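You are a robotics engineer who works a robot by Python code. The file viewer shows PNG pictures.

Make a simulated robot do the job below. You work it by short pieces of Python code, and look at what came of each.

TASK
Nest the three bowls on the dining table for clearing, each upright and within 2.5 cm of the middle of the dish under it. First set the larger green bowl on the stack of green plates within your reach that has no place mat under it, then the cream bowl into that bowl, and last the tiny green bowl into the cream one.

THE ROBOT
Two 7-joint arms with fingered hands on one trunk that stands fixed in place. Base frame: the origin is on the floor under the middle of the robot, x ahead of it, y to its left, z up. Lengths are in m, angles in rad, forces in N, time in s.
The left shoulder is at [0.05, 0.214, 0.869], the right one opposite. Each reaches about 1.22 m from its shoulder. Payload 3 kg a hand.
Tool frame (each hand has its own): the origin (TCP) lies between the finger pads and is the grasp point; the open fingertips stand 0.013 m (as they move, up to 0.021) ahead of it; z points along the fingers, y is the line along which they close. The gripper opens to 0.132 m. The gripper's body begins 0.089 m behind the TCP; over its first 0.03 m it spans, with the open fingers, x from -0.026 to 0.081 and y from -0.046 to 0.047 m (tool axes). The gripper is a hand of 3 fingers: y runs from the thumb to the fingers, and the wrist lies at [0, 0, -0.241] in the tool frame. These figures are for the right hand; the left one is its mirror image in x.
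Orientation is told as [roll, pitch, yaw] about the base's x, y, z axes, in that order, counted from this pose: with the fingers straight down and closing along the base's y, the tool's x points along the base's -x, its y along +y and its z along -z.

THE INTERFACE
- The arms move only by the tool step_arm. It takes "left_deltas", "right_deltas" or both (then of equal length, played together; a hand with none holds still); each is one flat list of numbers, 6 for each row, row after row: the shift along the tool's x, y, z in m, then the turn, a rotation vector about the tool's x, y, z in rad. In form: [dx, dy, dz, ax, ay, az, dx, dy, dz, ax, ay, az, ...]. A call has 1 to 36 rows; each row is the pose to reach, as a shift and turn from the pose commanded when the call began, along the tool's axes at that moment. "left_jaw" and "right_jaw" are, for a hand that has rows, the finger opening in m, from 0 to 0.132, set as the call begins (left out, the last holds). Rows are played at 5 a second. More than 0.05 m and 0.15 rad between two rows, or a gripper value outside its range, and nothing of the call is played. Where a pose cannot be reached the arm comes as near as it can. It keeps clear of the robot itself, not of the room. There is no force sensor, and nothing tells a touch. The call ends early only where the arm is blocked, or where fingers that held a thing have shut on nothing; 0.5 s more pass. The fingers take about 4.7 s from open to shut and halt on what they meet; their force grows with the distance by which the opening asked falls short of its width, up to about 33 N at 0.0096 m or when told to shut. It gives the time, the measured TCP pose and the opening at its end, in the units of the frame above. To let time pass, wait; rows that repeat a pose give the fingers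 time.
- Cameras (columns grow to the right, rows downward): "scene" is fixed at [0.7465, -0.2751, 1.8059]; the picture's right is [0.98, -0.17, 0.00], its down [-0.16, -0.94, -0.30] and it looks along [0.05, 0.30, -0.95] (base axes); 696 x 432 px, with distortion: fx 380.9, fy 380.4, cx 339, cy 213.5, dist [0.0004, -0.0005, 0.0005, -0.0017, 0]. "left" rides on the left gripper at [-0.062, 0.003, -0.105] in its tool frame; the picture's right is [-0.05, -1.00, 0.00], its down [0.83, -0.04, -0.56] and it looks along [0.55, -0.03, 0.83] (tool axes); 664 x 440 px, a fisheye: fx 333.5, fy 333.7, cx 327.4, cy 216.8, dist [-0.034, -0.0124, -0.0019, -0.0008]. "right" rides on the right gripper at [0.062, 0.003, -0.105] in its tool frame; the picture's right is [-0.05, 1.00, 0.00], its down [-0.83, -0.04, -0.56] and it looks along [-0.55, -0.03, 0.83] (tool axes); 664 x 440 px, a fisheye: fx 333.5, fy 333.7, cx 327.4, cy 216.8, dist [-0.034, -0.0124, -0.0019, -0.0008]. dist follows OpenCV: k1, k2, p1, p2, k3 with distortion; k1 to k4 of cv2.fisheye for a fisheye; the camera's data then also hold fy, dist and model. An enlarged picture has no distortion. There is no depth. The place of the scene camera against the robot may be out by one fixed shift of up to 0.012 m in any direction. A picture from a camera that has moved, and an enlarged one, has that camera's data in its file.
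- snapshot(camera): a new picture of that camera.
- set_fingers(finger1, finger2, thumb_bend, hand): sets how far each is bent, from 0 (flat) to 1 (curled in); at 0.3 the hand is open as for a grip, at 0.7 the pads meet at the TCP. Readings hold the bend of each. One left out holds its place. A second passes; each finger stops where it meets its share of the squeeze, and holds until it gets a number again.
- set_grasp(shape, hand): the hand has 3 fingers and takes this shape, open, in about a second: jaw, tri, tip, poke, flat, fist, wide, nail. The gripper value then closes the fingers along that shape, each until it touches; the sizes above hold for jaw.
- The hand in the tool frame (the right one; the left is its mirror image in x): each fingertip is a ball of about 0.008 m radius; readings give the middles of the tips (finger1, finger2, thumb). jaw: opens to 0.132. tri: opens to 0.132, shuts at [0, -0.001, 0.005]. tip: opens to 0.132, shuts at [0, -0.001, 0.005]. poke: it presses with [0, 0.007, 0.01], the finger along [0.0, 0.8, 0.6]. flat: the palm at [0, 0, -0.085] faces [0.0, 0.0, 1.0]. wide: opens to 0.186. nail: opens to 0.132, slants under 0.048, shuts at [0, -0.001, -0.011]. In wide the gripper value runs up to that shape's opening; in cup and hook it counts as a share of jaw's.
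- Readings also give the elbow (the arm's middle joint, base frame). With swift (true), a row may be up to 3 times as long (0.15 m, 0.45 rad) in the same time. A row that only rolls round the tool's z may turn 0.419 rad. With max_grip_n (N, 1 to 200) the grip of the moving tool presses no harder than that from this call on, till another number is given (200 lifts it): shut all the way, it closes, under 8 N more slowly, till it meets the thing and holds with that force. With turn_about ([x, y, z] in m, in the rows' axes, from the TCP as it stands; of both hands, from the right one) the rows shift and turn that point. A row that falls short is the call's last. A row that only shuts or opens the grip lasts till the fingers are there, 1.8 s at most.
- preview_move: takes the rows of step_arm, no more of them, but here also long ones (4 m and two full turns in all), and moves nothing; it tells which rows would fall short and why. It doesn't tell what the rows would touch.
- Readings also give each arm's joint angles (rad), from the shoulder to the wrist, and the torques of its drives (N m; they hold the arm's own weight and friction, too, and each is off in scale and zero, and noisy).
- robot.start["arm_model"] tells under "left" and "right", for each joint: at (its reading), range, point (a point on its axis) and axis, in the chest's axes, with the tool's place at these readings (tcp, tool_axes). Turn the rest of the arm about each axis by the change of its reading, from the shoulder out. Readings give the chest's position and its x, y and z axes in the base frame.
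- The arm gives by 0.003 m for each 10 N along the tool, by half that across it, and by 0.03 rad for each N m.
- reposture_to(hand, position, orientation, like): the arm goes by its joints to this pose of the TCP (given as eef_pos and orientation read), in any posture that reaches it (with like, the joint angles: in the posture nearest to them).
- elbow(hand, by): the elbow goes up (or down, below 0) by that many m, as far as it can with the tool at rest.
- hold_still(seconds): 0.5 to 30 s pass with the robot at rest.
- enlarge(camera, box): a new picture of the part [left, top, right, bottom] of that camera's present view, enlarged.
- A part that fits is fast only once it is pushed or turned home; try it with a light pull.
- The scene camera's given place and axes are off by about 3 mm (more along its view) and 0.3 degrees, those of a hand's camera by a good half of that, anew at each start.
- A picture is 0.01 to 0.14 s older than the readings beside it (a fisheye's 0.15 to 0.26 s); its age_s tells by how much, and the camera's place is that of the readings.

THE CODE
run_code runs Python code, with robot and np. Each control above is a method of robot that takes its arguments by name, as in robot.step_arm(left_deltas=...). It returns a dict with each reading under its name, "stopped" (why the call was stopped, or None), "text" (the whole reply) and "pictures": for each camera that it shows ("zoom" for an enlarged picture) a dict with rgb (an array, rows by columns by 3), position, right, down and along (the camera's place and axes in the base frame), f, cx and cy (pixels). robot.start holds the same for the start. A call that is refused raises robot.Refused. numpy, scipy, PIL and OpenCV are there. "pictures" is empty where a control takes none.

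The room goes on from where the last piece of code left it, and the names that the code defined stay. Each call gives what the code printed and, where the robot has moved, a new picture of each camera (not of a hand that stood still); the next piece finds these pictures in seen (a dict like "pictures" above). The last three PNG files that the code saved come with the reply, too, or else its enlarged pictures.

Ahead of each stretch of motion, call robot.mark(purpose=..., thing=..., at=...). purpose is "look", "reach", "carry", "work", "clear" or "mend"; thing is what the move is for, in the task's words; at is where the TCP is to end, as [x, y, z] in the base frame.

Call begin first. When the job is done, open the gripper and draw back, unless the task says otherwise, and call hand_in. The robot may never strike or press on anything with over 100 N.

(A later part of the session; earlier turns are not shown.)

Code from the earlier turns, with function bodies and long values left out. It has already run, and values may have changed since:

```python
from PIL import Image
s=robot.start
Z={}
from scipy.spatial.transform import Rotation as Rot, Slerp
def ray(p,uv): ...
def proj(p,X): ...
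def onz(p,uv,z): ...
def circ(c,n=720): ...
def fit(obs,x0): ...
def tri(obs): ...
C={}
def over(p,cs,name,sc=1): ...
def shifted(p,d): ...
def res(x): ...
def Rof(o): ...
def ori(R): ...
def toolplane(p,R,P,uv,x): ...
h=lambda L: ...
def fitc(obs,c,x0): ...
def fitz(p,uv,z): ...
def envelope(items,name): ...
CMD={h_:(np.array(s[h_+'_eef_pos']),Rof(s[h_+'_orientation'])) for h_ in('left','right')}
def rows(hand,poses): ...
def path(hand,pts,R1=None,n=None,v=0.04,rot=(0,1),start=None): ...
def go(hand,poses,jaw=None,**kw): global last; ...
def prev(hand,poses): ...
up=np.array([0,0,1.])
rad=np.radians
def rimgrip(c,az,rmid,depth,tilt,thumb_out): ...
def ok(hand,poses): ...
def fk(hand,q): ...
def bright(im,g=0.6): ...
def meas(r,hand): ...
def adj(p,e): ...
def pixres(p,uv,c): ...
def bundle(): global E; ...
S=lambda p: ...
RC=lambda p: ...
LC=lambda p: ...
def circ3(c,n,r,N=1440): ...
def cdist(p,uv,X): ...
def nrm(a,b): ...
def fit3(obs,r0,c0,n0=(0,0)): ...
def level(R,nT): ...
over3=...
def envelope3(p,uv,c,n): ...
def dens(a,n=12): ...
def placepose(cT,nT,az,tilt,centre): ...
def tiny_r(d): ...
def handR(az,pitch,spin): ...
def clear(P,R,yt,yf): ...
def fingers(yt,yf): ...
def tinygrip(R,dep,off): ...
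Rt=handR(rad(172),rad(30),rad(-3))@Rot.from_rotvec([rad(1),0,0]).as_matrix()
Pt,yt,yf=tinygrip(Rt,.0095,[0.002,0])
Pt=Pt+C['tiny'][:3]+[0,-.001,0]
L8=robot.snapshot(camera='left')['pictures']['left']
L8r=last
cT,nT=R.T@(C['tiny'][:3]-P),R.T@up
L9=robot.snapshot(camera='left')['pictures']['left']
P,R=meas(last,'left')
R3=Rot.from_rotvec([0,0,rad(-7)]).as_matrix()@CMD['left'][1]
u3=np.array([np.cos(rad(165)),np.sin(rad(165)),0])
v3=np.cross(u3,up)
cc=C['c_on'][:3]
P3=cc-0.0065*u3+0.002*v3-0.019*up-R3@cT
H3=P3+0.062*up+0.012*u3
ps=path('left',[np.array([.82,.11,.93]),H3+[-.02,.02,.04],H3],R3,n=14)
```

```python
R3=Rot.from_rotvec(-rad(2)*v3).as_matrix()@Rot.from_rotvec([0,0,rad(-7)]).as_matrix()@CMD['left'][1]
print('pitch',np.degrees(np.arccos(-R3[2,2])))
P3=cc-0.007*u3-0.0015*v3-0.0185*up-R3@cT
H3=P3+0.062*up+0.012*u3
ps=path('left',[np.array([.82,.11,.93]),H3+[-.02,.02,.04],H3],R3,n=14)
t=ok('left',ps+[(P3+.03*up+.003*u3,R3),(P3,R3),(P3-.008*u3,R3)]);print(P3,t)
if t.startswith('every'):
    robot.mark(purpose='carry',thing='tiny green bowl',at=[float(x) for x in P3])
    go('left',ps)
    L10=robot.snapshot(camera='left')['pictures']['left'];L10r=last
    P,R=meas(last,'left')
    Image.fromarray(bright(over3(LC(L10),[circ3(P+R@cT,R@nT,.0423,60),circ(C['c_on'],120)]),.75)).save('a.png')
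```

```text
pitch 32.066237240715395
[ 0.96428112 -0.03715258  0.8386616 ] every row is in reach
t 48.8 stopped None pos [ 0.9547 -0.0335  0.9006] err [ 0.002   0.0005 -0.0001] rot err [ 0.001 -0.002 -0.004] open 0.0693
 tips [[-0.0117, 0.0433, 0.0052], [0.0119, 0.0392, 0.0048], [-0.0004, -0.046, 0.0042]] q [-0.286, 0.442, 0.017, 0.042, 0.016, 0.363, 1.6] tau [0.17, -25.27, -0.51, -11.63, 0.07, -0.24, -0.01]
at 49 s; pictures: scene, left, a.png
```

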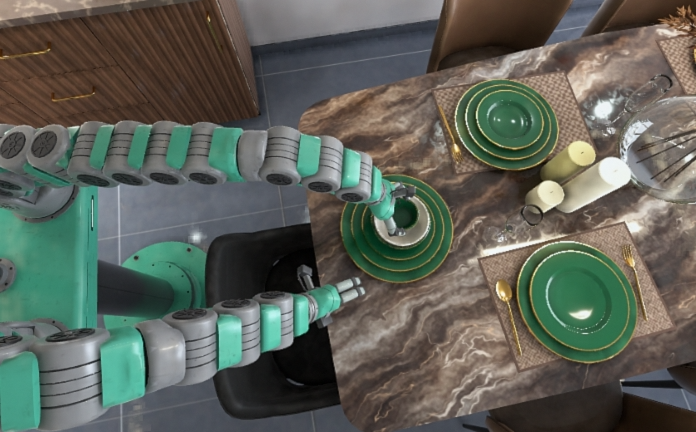

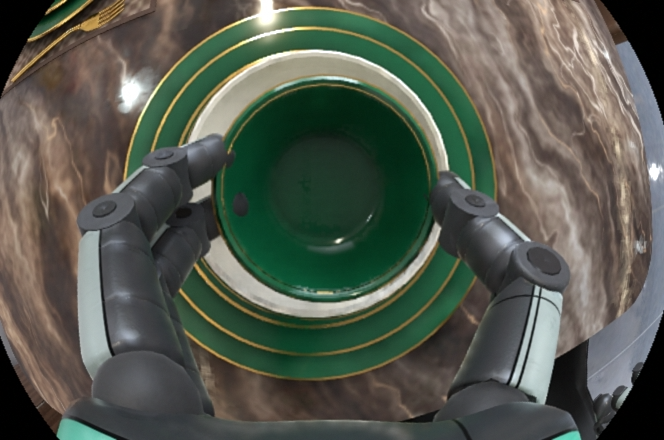

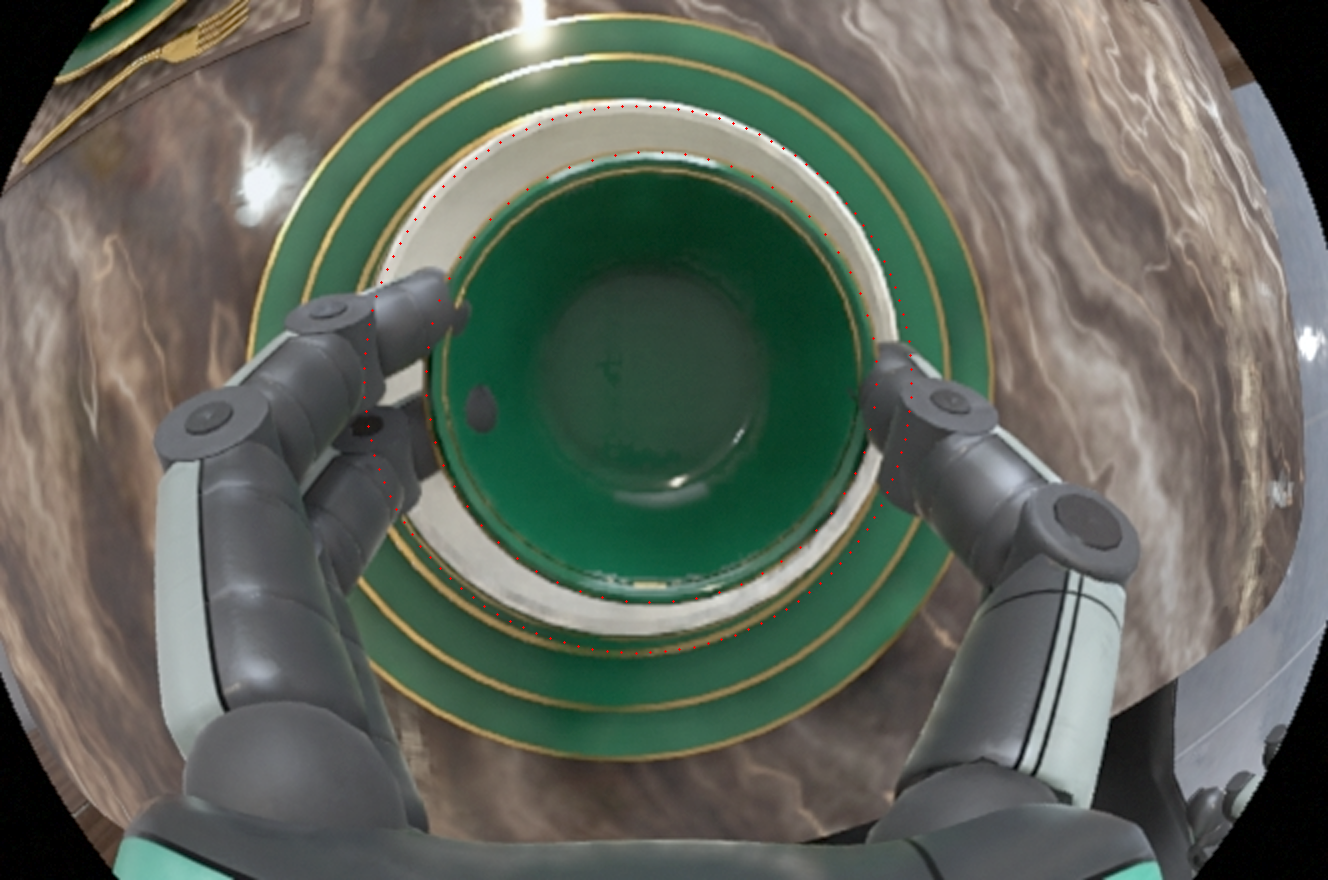

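```python
l10=h([(635,99),(500,132),(410,215),(378,285),(770,137),(860,225),(898,320),(850,520),(760,603),(630,636),(500,600),(415,525)])
cf=fitz(LC(L10),l10,C['c_on'][2]);print(cf)
Pcam=L10['position']-R@(Rof(s['left_orientation']).T@(s['pictures']['left']['position']-np.array(s['left_eef_pos'])));print(Pcam,P)
corr=(cf[:3]-cc)-(P-CMD['left'][0]);corr[2]=0;print(corr)
P3b=P3+np.clip(corr,-.003,.003)
go('left',path('left',[P3b+.03*up+.001*u3,P3b],n=7))
L11=robot.snapshot(camera='left')['pictures']['left'];L11r=last
pz=robot.enlarge(camera='scene',box=[360,180,440,255])['pictures']['zoom']
P,R=meas(last,'left');print(P+R@cT-cc)
Image.fromarray(bright(over3(LC(L11),[circ3(P+R@cT,R@nT,.0423,60),circ(C['c_on'],120)]),.75)).save('a.png')
Image.fromarray(over3(S(pz),[circ(C['c_on'],120)])).save('b.png')
```

```text
[ 0.96377971 -0.03328876  0.86099611  0.07011531]
[ 0.95446947 -0.03184733  0.90104804] [ 0.9547 -0.0335  0.9006]
[0.00180614 0.00039106 0.        ]
t 50.6 stopped None pos [ 0.967  -0.0365  0.839 ] err [0.0009 0.0003 0.0003] rot err [ 0.002 -0.005 -0.001] open 0.0689
 tips [[-0.0117, 0.0433, 0.0052], [0.0119, 0.0392, 0.0048], [-0.0004, -0.046, 0.0042]] q [-0.29, 0.482, 0.019, 0.024, 0.019, 0.346, 1.599] tau [-0.01, -22.01, 0.2, -6.14, -0.06, 0.17, 0.05]
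[ 0.0090733  -0.00261728 -0.01815237]
at 51 s; pictures: scene, left, a.png, b.png
```

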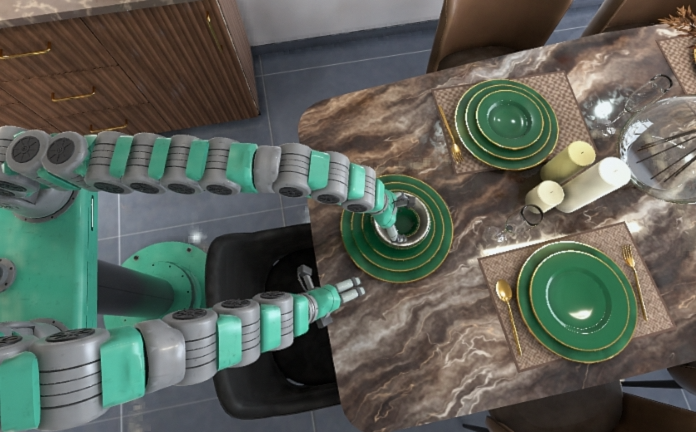

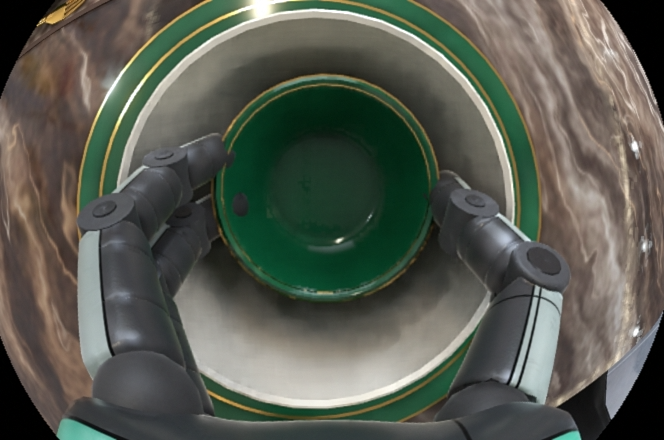

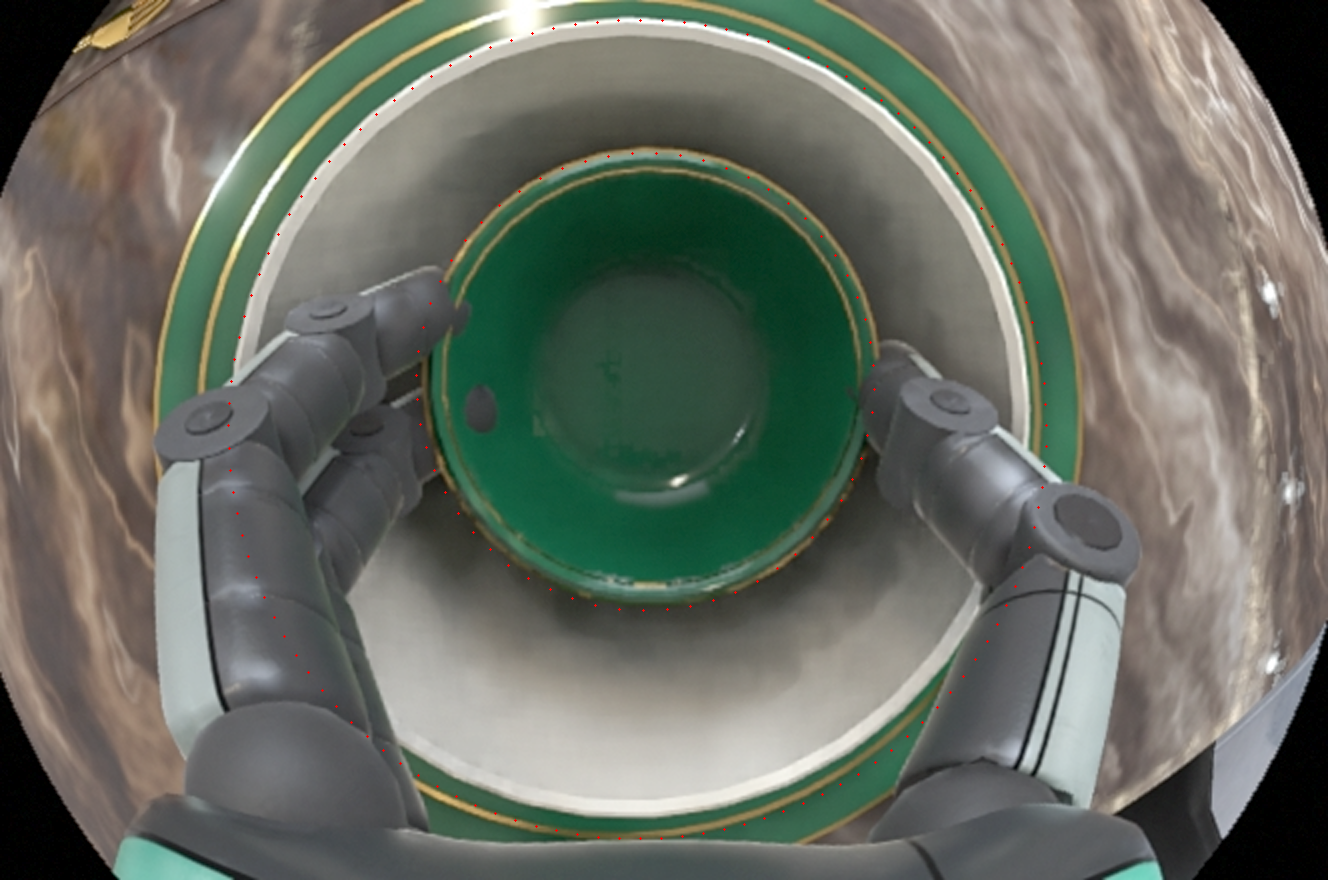

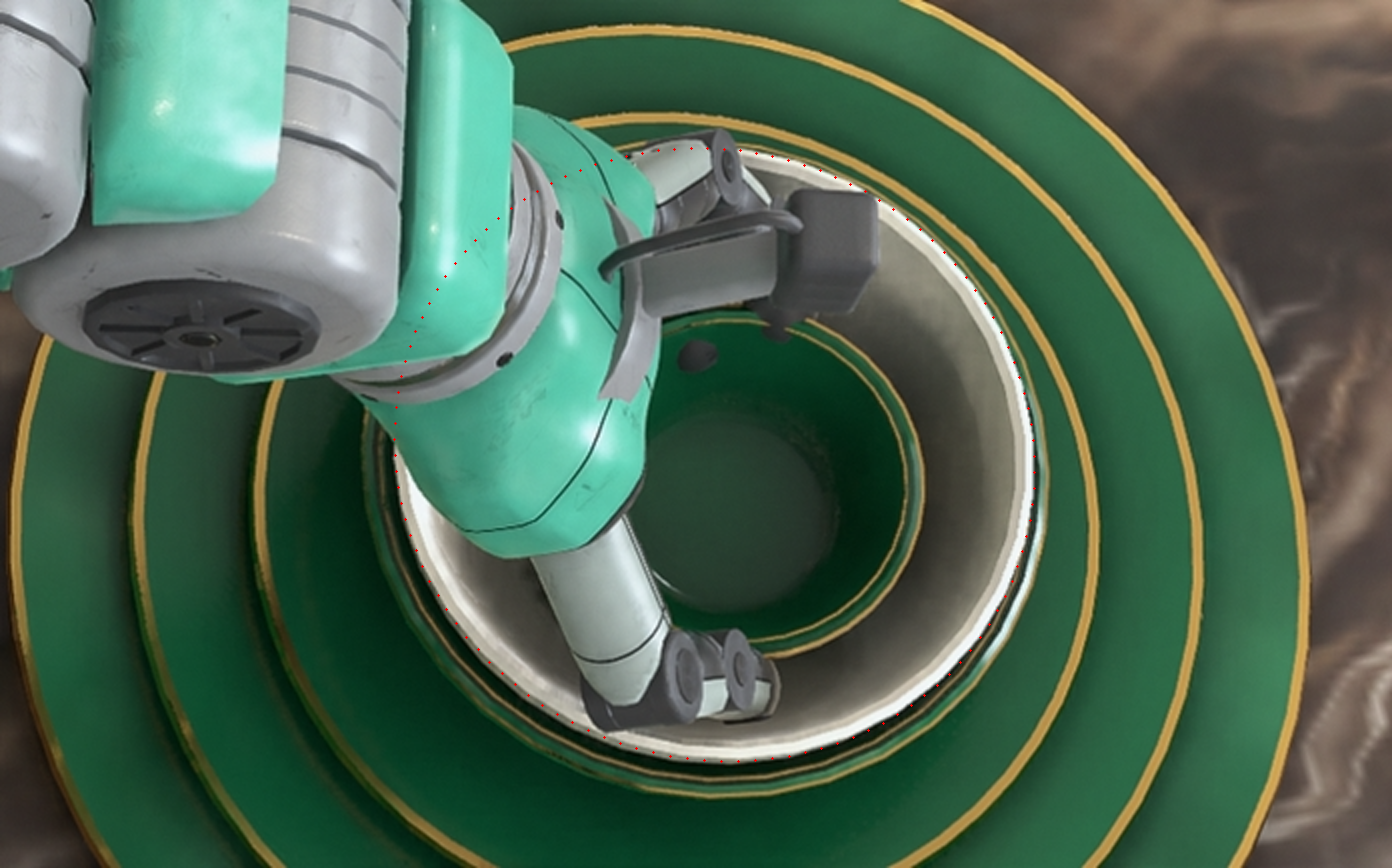

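```python
P0,Rq=CMD['left']
offs=[(0,-.0005),(0,-.0005),(0,0),(0,.001),(0,.003),(0,.008),(.001,.016),(.002,.027),(.007,.042),(.014,.057),(.018,.064)]
ps=[(P0+a*u3+b*up,Rq) for a,b in offs]
t=ok('left',ps);print(t)
if t.startswith('every'):
    robot.mark(purpose='clear',thing='tiny green bowl',at=[float(x) for x in ps[-1][0]])
    go('left',ps,jaw=0.085)
    L12=robot.snapshot(camera='left')['pictures']['left'];L12r=last
    Image.fromarray(bright(over3(LC(L12),[circ(C['c_on'],120)]),.75)).save('a.png')
```

```text
every row is in reach
t 54.5 stopped None pos [ 0.9503 -0.0321  0.9043] err [0.0016 0.     0.0016] rot err [ 0.002 -0.004  0.001] open 0.0866
 tips [[-0.0121, 0.0486, 0.0049], [0.0116, 0.0498, 0.0051], [-0.0003, -0.0548, 0.0037]] q [-0.297, 0.429, 0.023, 0.059, 0.012, 0.349, 1.599] tau [0.36, -25.53, -0.37, -4.63, 0.04, -0.91, -0.05]
at 55 s; pictures: scene, left, a.png
```

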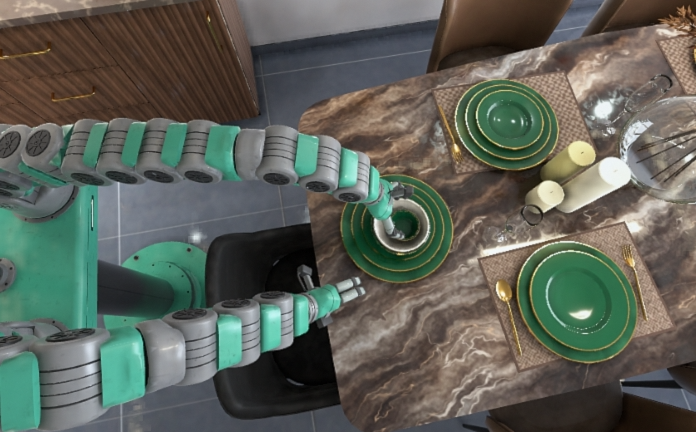

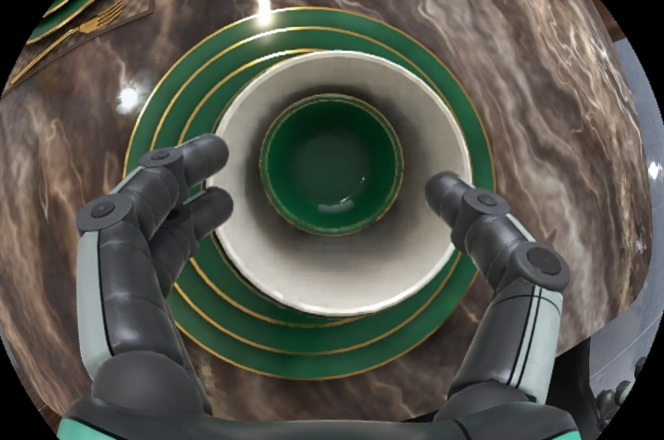

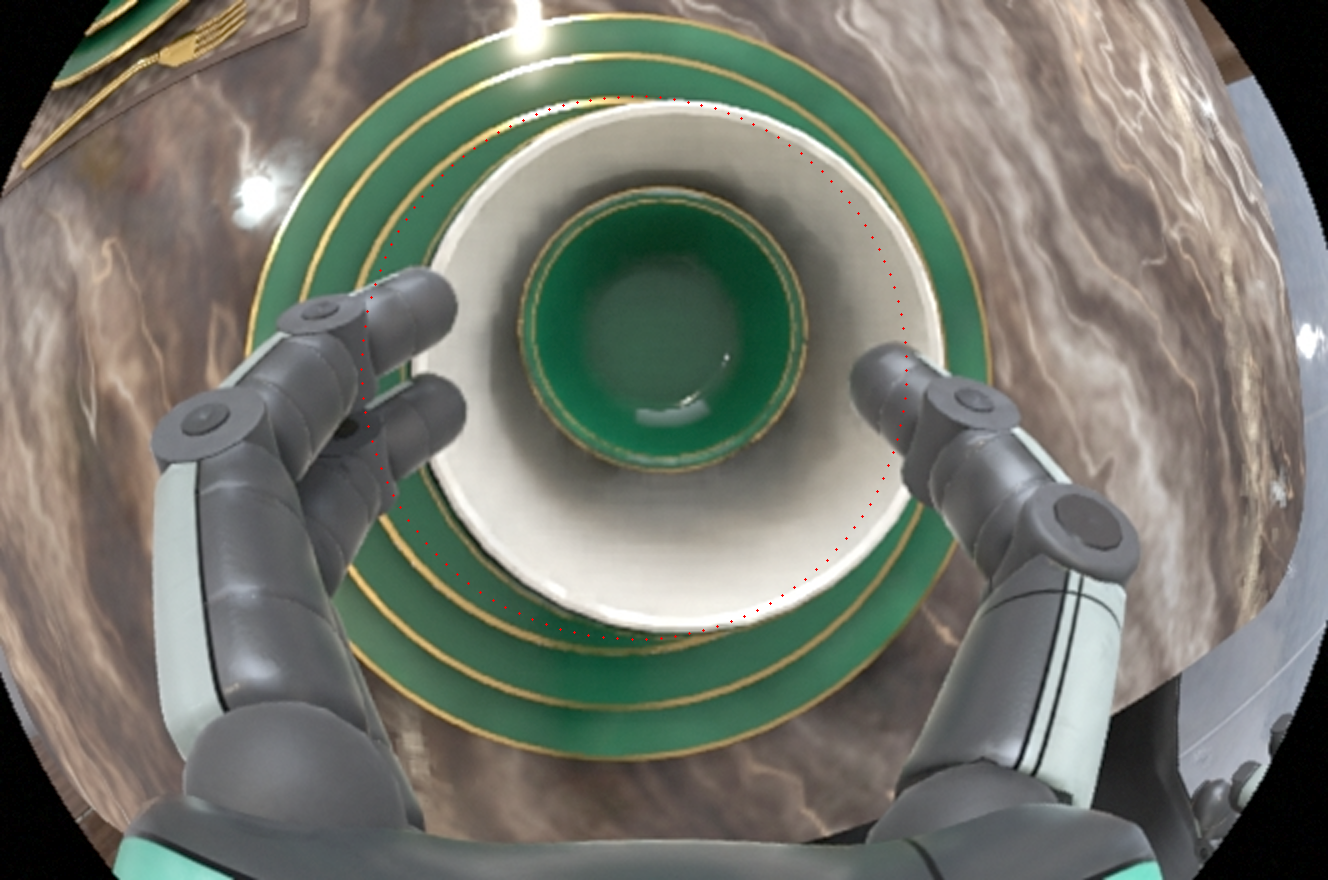

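```python
Z['f1']=pz=robot.enlarge(camera='scene',box=[360,185,440,260])['pictures']['zoom']
Image.fromarray(over3(S(pz),[circ(C[k],120) for k in('p1','p2','p3')])).save('b.png')
l12c=h([(680,99),(560,128),(470,195),(432,262),(800,132),(900,225),(944,350),(905,505),(800,600),(680,632),(560,604),(460,520)])
l12t=h([(519,328),(664,185),(809,328),(664,472),(561,227),(767,227),(767,430),(561,430)])
fit3([(LC(L12),l12c,1)],.0715,cc);fit3([(LC(L12),l12t,1)],.0423,cc-.02*up)
print(fitz(LC(L12),l12c,.860),fitz(LC(L12),l12t,.840),fitz(LC(L12),h([(620,15),(250,350),(620,759),(990,370),(360,657),(870,115)]),.778))
```

```text
c [ 0.959  -0.0453  0.858 ] n [0.024 0.06  0.998] tilt 3.7 rms 0.56
c [ 0.968  -0.0445  0.8352] n [-0.209  0.11   0.972] tilt 13.7 rms 0.09
[ 0.95813571 -0.04696488  0.86        0.0707752 ] [ 0.96941729 -0.04507177  0.84        0.04143062] [ 0.9610167  -0.03125087  0.778       0.15635778]
at 55 s; pictures: b.png
```

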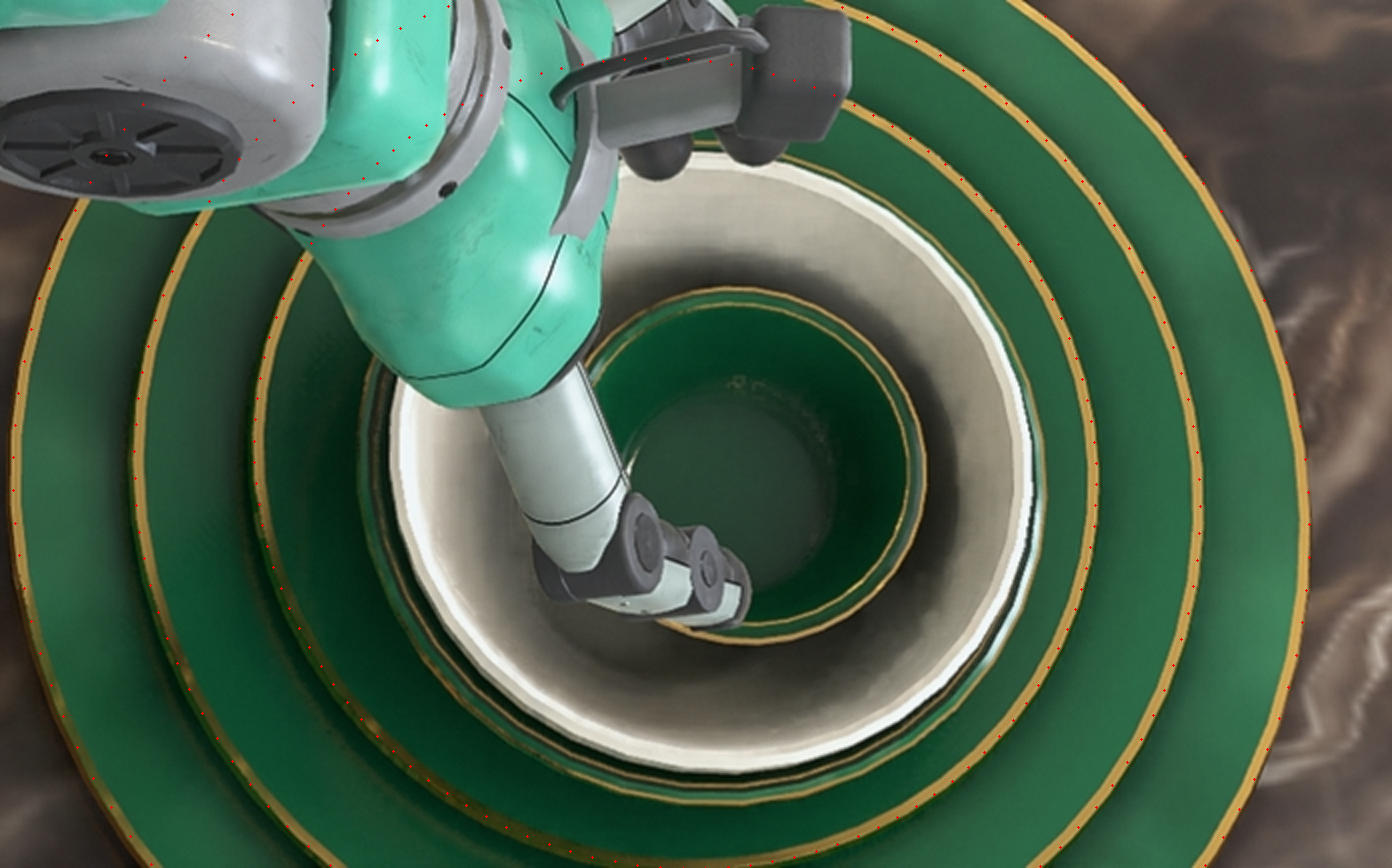

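```python
sc_=h([(700,151),(900,216),(1034,465),(940,685),(725,773),(500,686),(390,460)])
st_=h([(730,286),(865,336),(928,470),(872,596),(745,646),(670,629),(592,356),(640,311)])
sg_=h([(700,142),(358,460),(1046,475),(720,805),(470,703),(945,715)])
c1,n1=fit3([(LC(L12),l12c,1),(S(pz),sc_,3)],.0715,[.958,-.046,.86])
c2,n2=fit3([(LC(L12),l12t,1),(S(pz),st_,3)],.0423,[.968,-.045,.84])
c0=fitz(S(pz),sg_,.8465);print(c0)
print('green-plate',np.linalg.norm((c0[:2]-C['p3'][:2])),'cream-green',np.linalg.norm(c1[:2]-c0[:2]),'tiny-cream',np.linalg.norm(c2[:2]-c1[:2]))
print('tiny floor',fitz(LC(L12),h([(590,335),(738,335),(664,261),(664,409)]),c2[2]-.030))
```

```text
c [ 0.9567 -0.0475  0.8581] n [-0.052 -0.009  0.999] tilt 3.0 rms 0.62
c [ 0.9681 -0.0454  0.8352] n [-0.186  0.018  0.982] tilt 10.8 rms 0.41
[ 0.95646272 -0.04709105  0.8465      0.07757803]
green-plate 0.01586674313178028 cream-green 0.0004675186136641138 tiny-cream 0.011621845390574455
tiny floor [ 0.97030623 -0.04758901  0.80518016  0.02484077]
at 55 s; pictures: none, as the robot has not moved
```

```python
ZL=robot.enlarge(camera='left',box=[250,85,415,245])['pictures']['zoom']
ZS=robot.enlarge(camera='scene',box=[385,207,425,245])['pictures']['zoom']
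Image.fromarray(bright(over3(ZL,[]),.55)).save('a.png');Image.fromarray(bright(over3(ZS,[]),.55)).save('b.png')
```

```text
at 55 s; pictures: a.png, b.png
```

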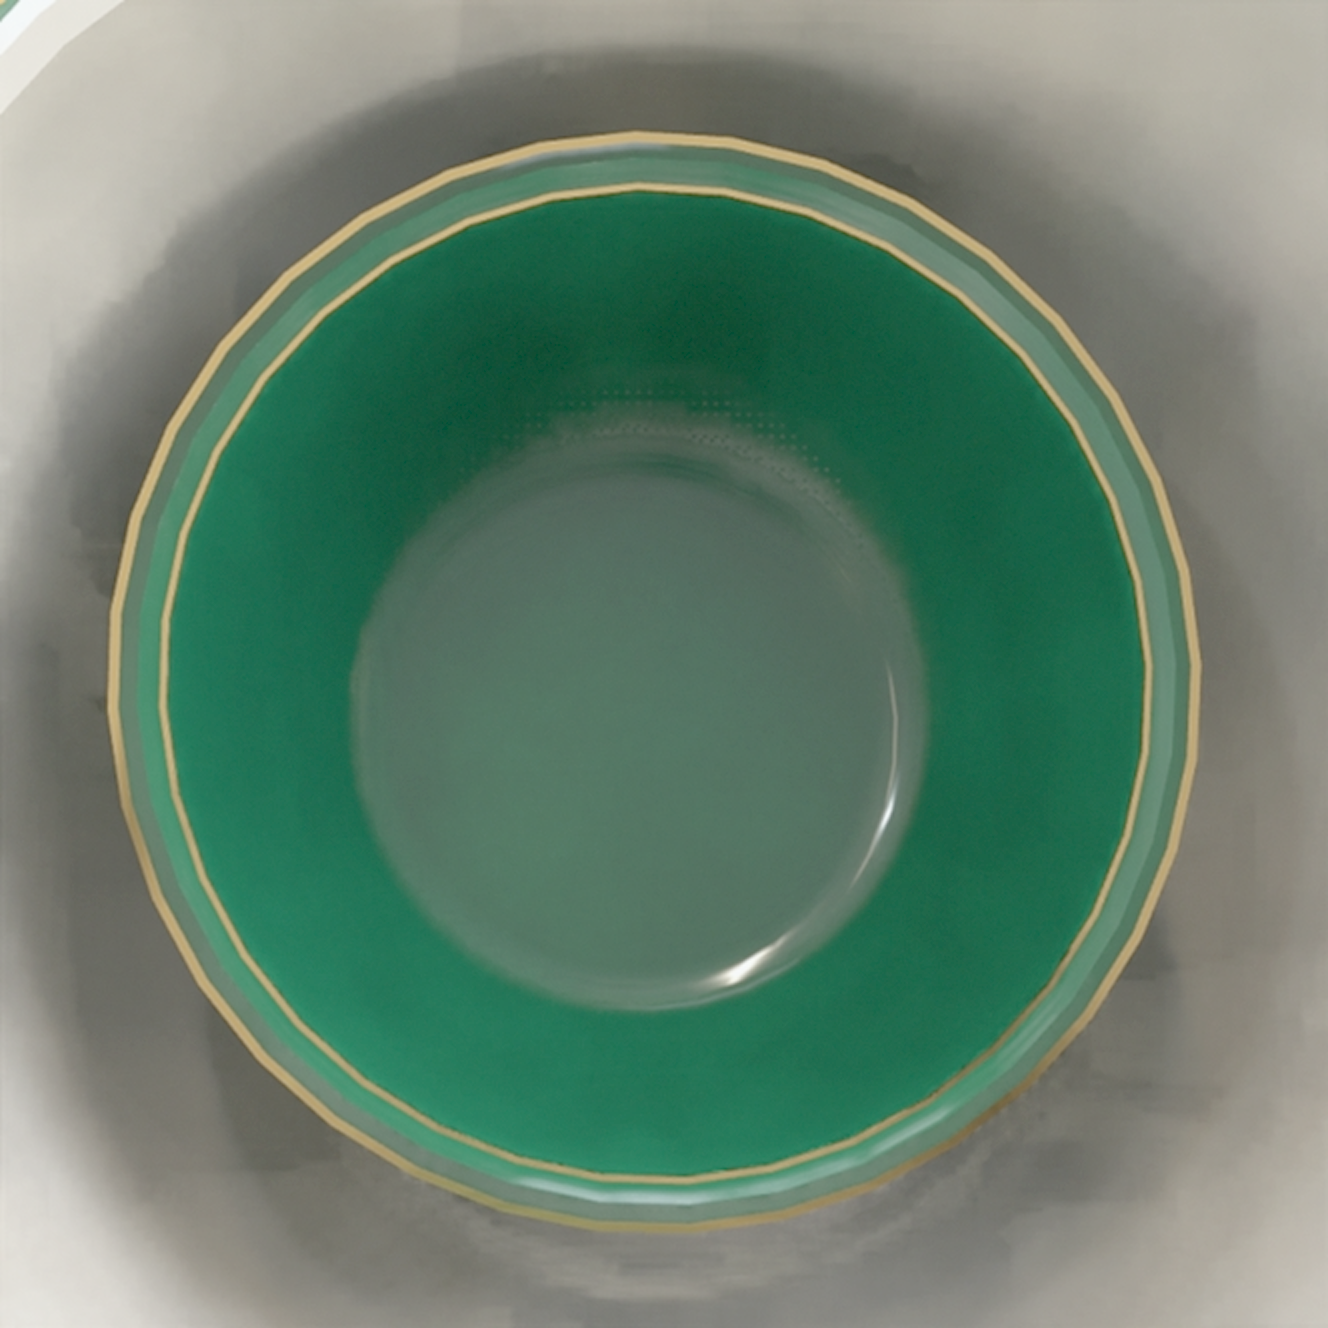

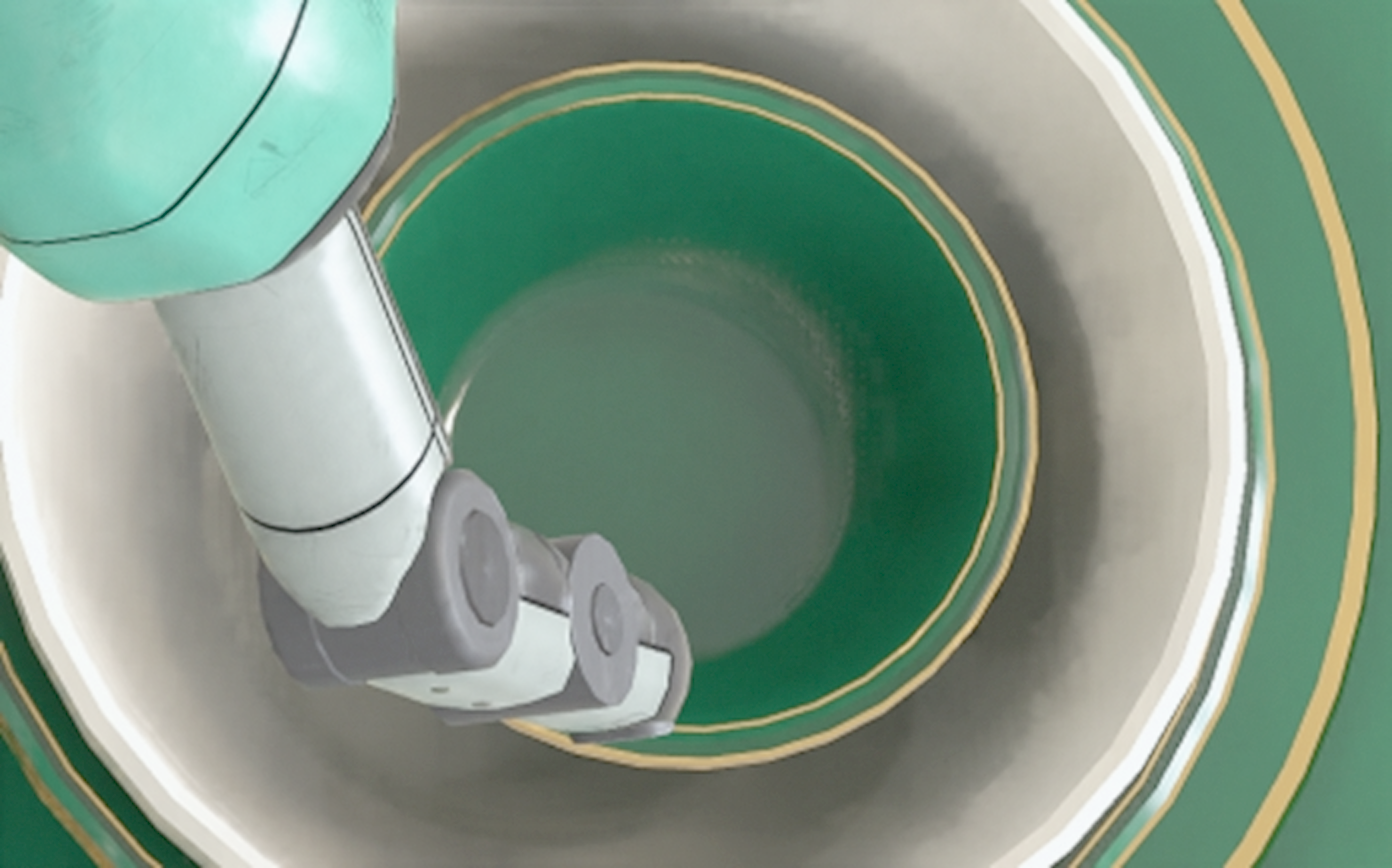

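```python
a=h([(637,130),(825,160),(990,247),(1116,388),(1188,568),(1201,666),(1178,856),(1087,1023),(945,1151),(768,1222),(672,1233),(490,1210),(317,1116),(191,971),(119,796),(107,705),(132,513),(220,345),(362,214),(540,141)])
b=h([(640,60),(830,103),(965,212),(1038,405),(1005,590),(890,712),(700,771),(540,740),(365,212),(460,112)])
c2,n2=fit3([(LC(ZL),a,1),(S(ZS),b,1.5)],.0423,[.968,-.045,.84])
fit3([(S(ZS),b,1.5)],.0423,[.968,-.045,.84])
r1=fitz(LC(ZL),a,c2[2]);f1=fitz(LC(ZL),h([(352,720),(930,715),(645,1011),(440,515),(845,925),(435,925)]),c2[2]-.029)
r2=fitz(S(ZS),b,c2[2]);f2=fitz(S(ZS),h([(853,470),(700,660),(800,605),(440,430),(500,310)]),c2[2]-.029)
for r_,f_ in((r1,f1),(r2,f2)):print(r_.round(4),f_.round(4),np.degrees((r_[:2]-f_[:2])/.029).round(1))
```

```text
c [ 0.969  -0.0455  0.8345] n [-0.039  0.001  0.999] tilt 2.2 rms 1.29
c [ 0.967  -0.047   0.8403] n [ 0.021 -0.023  1.   ] tilt 1.8 rms 0.54
[ 0.9694 -0.0455  0.8345  0.0424] [ 0.9698 -0.0463  0.8055  0.0257] [-0.8  1.6]
[ 0.9681 -0.0456  0.8345  0.0426] [ 0.97   -0.044   0.8055  0.0248] [-3.7 -3. ]
at 55 s; pictures: none, as the robot has not moved
```

```python
P0,Rq=CMD['left'];Pe=np.array([0.79,0.09,1.0])
ps=path('left',[P0+.06*up+.035*u3,Pe],n=10)
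t=ok('left',ps);print(t)
if t.startswith('every'):
    robot.mark(purpose='clear',thing='tiny green bowl',at=[float(x) for x in Pe])
    go('left',ps,jaw=0.13)
    Z['f2']=pz=robot.enlarge(camera='scene',box=[360,185,440,260])['pictures']['zoom']
    Image.fromarray(over3(S(pz),[circ(C[k],120) for k in('p1','p2','p3')]+[circ([*c0[:3],.0781],60)])).save('b.png')
    now=robot.snapshot(camera='scene')['pictures']['scene']['rgb']
    Image.fromarray(np.clip(np.abs(now.astype(int)-s['pictures']['scene']['rgb'])*3,0,255).astype(np.uint8)).save('a.png')
    pr_=robot.snapshot(camera='right')['pictures']['right']
    Image.fromarray(bright(over3(RC(pr_),[circ([*c0[:3],.0781],90),circ([*c1[:2],.860,.0715],90),circ(C['p3'],90)],3)[:500,600:1600],.7)).save('c.png')
```

```text
every row is in reach
t 56.9 stopped None pos [0.7908 0.091  0.9985] err [ 0.0008  0.001  -0.0015] rot err [ 0.002 -0.004  0.001] open 0.1312
 tips [[-0.012, 0.0729, 0.0067], [0.0124, 0.0742, 0.0049], [0.0002, -0.0742, 0.0039]] q [-0.211, 0.194, 0.075, 0.342, -0.033, 0.211, 1.468] tau [0.08, -17.39, -1.19, -3.76, 0.05, -0.81, 0.03]
at 57 s; pictures: scene, left, b.png, a.png, c.png
```

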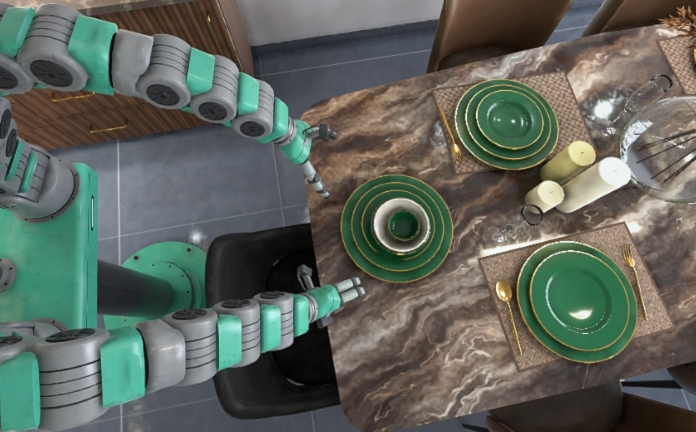

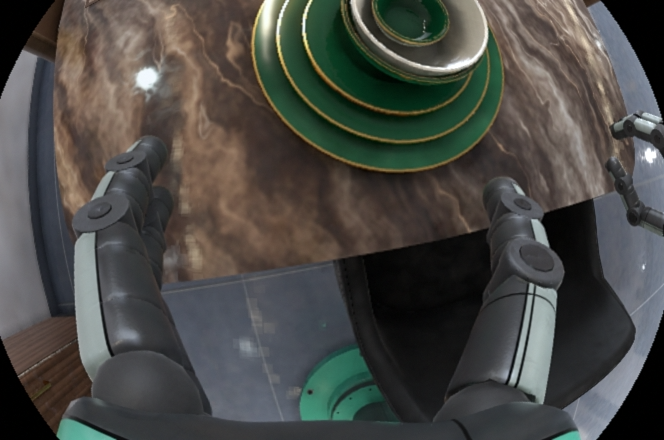

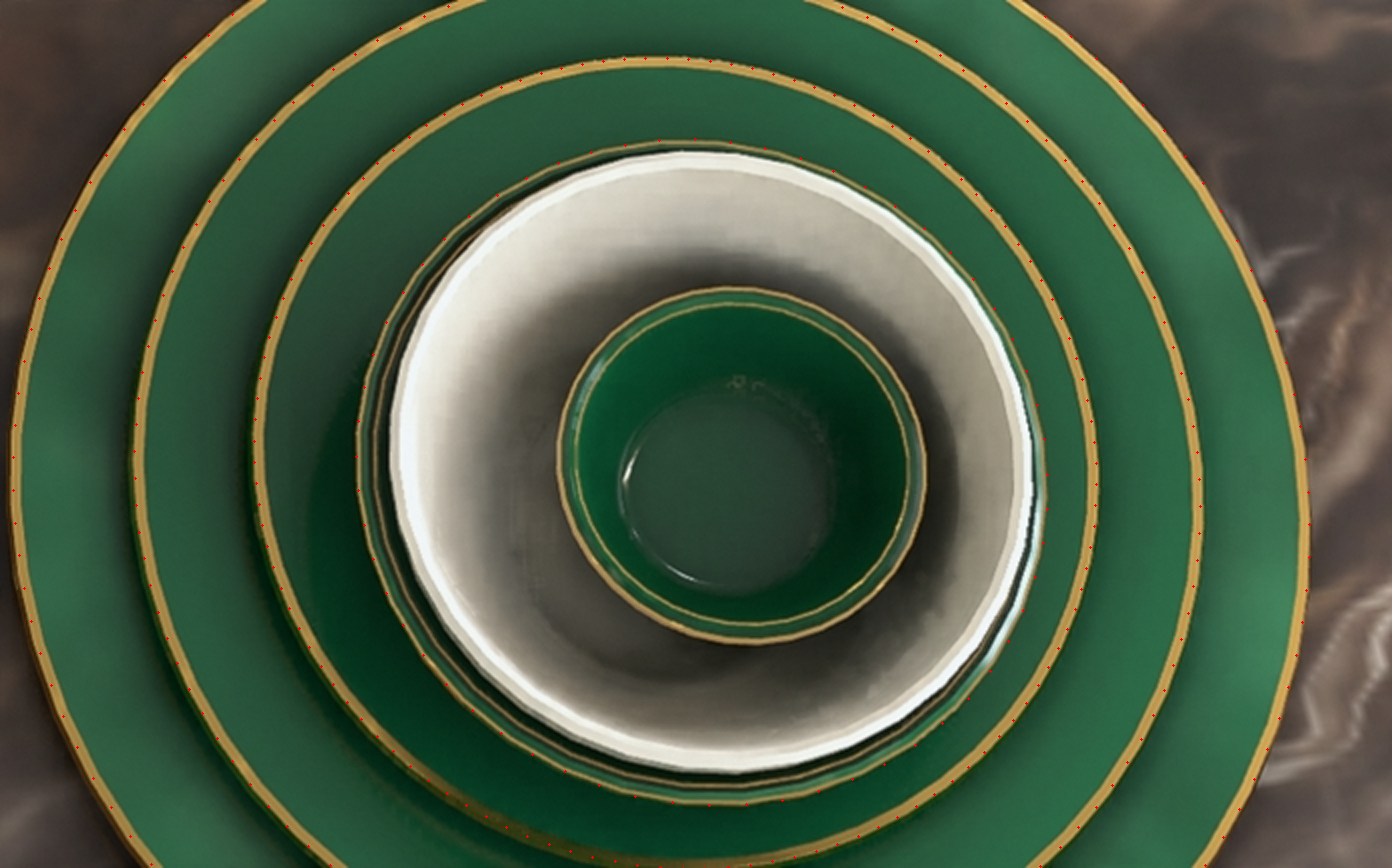

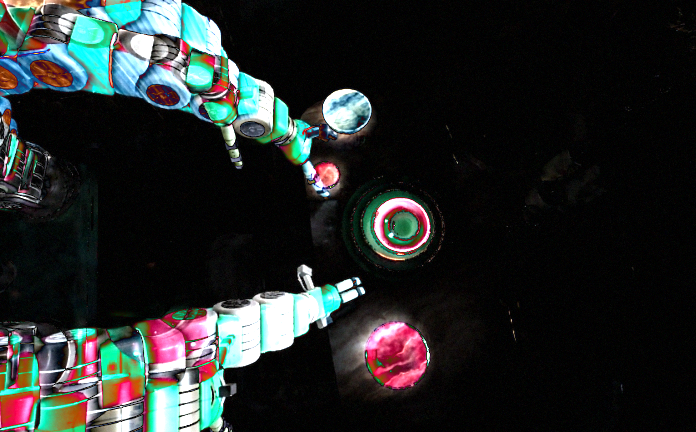

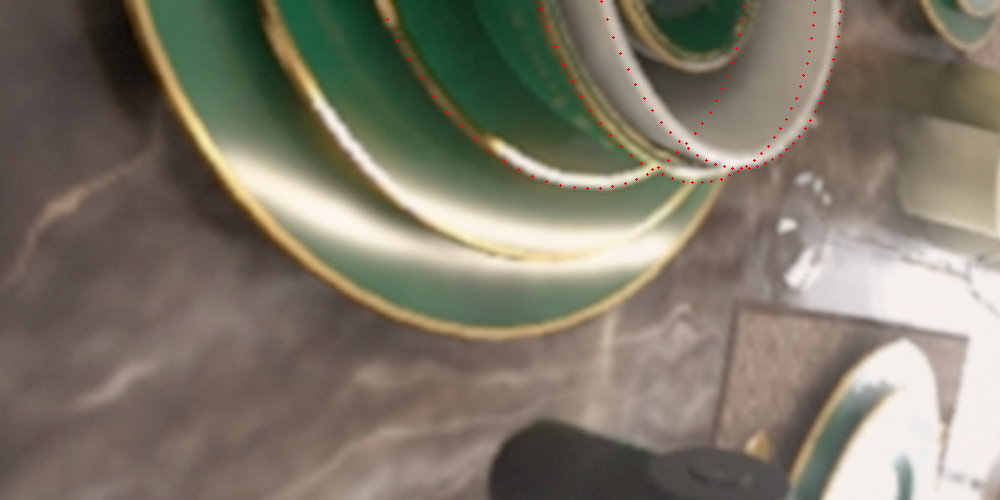

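Request:
hand_in()

```text
Handed in.
```

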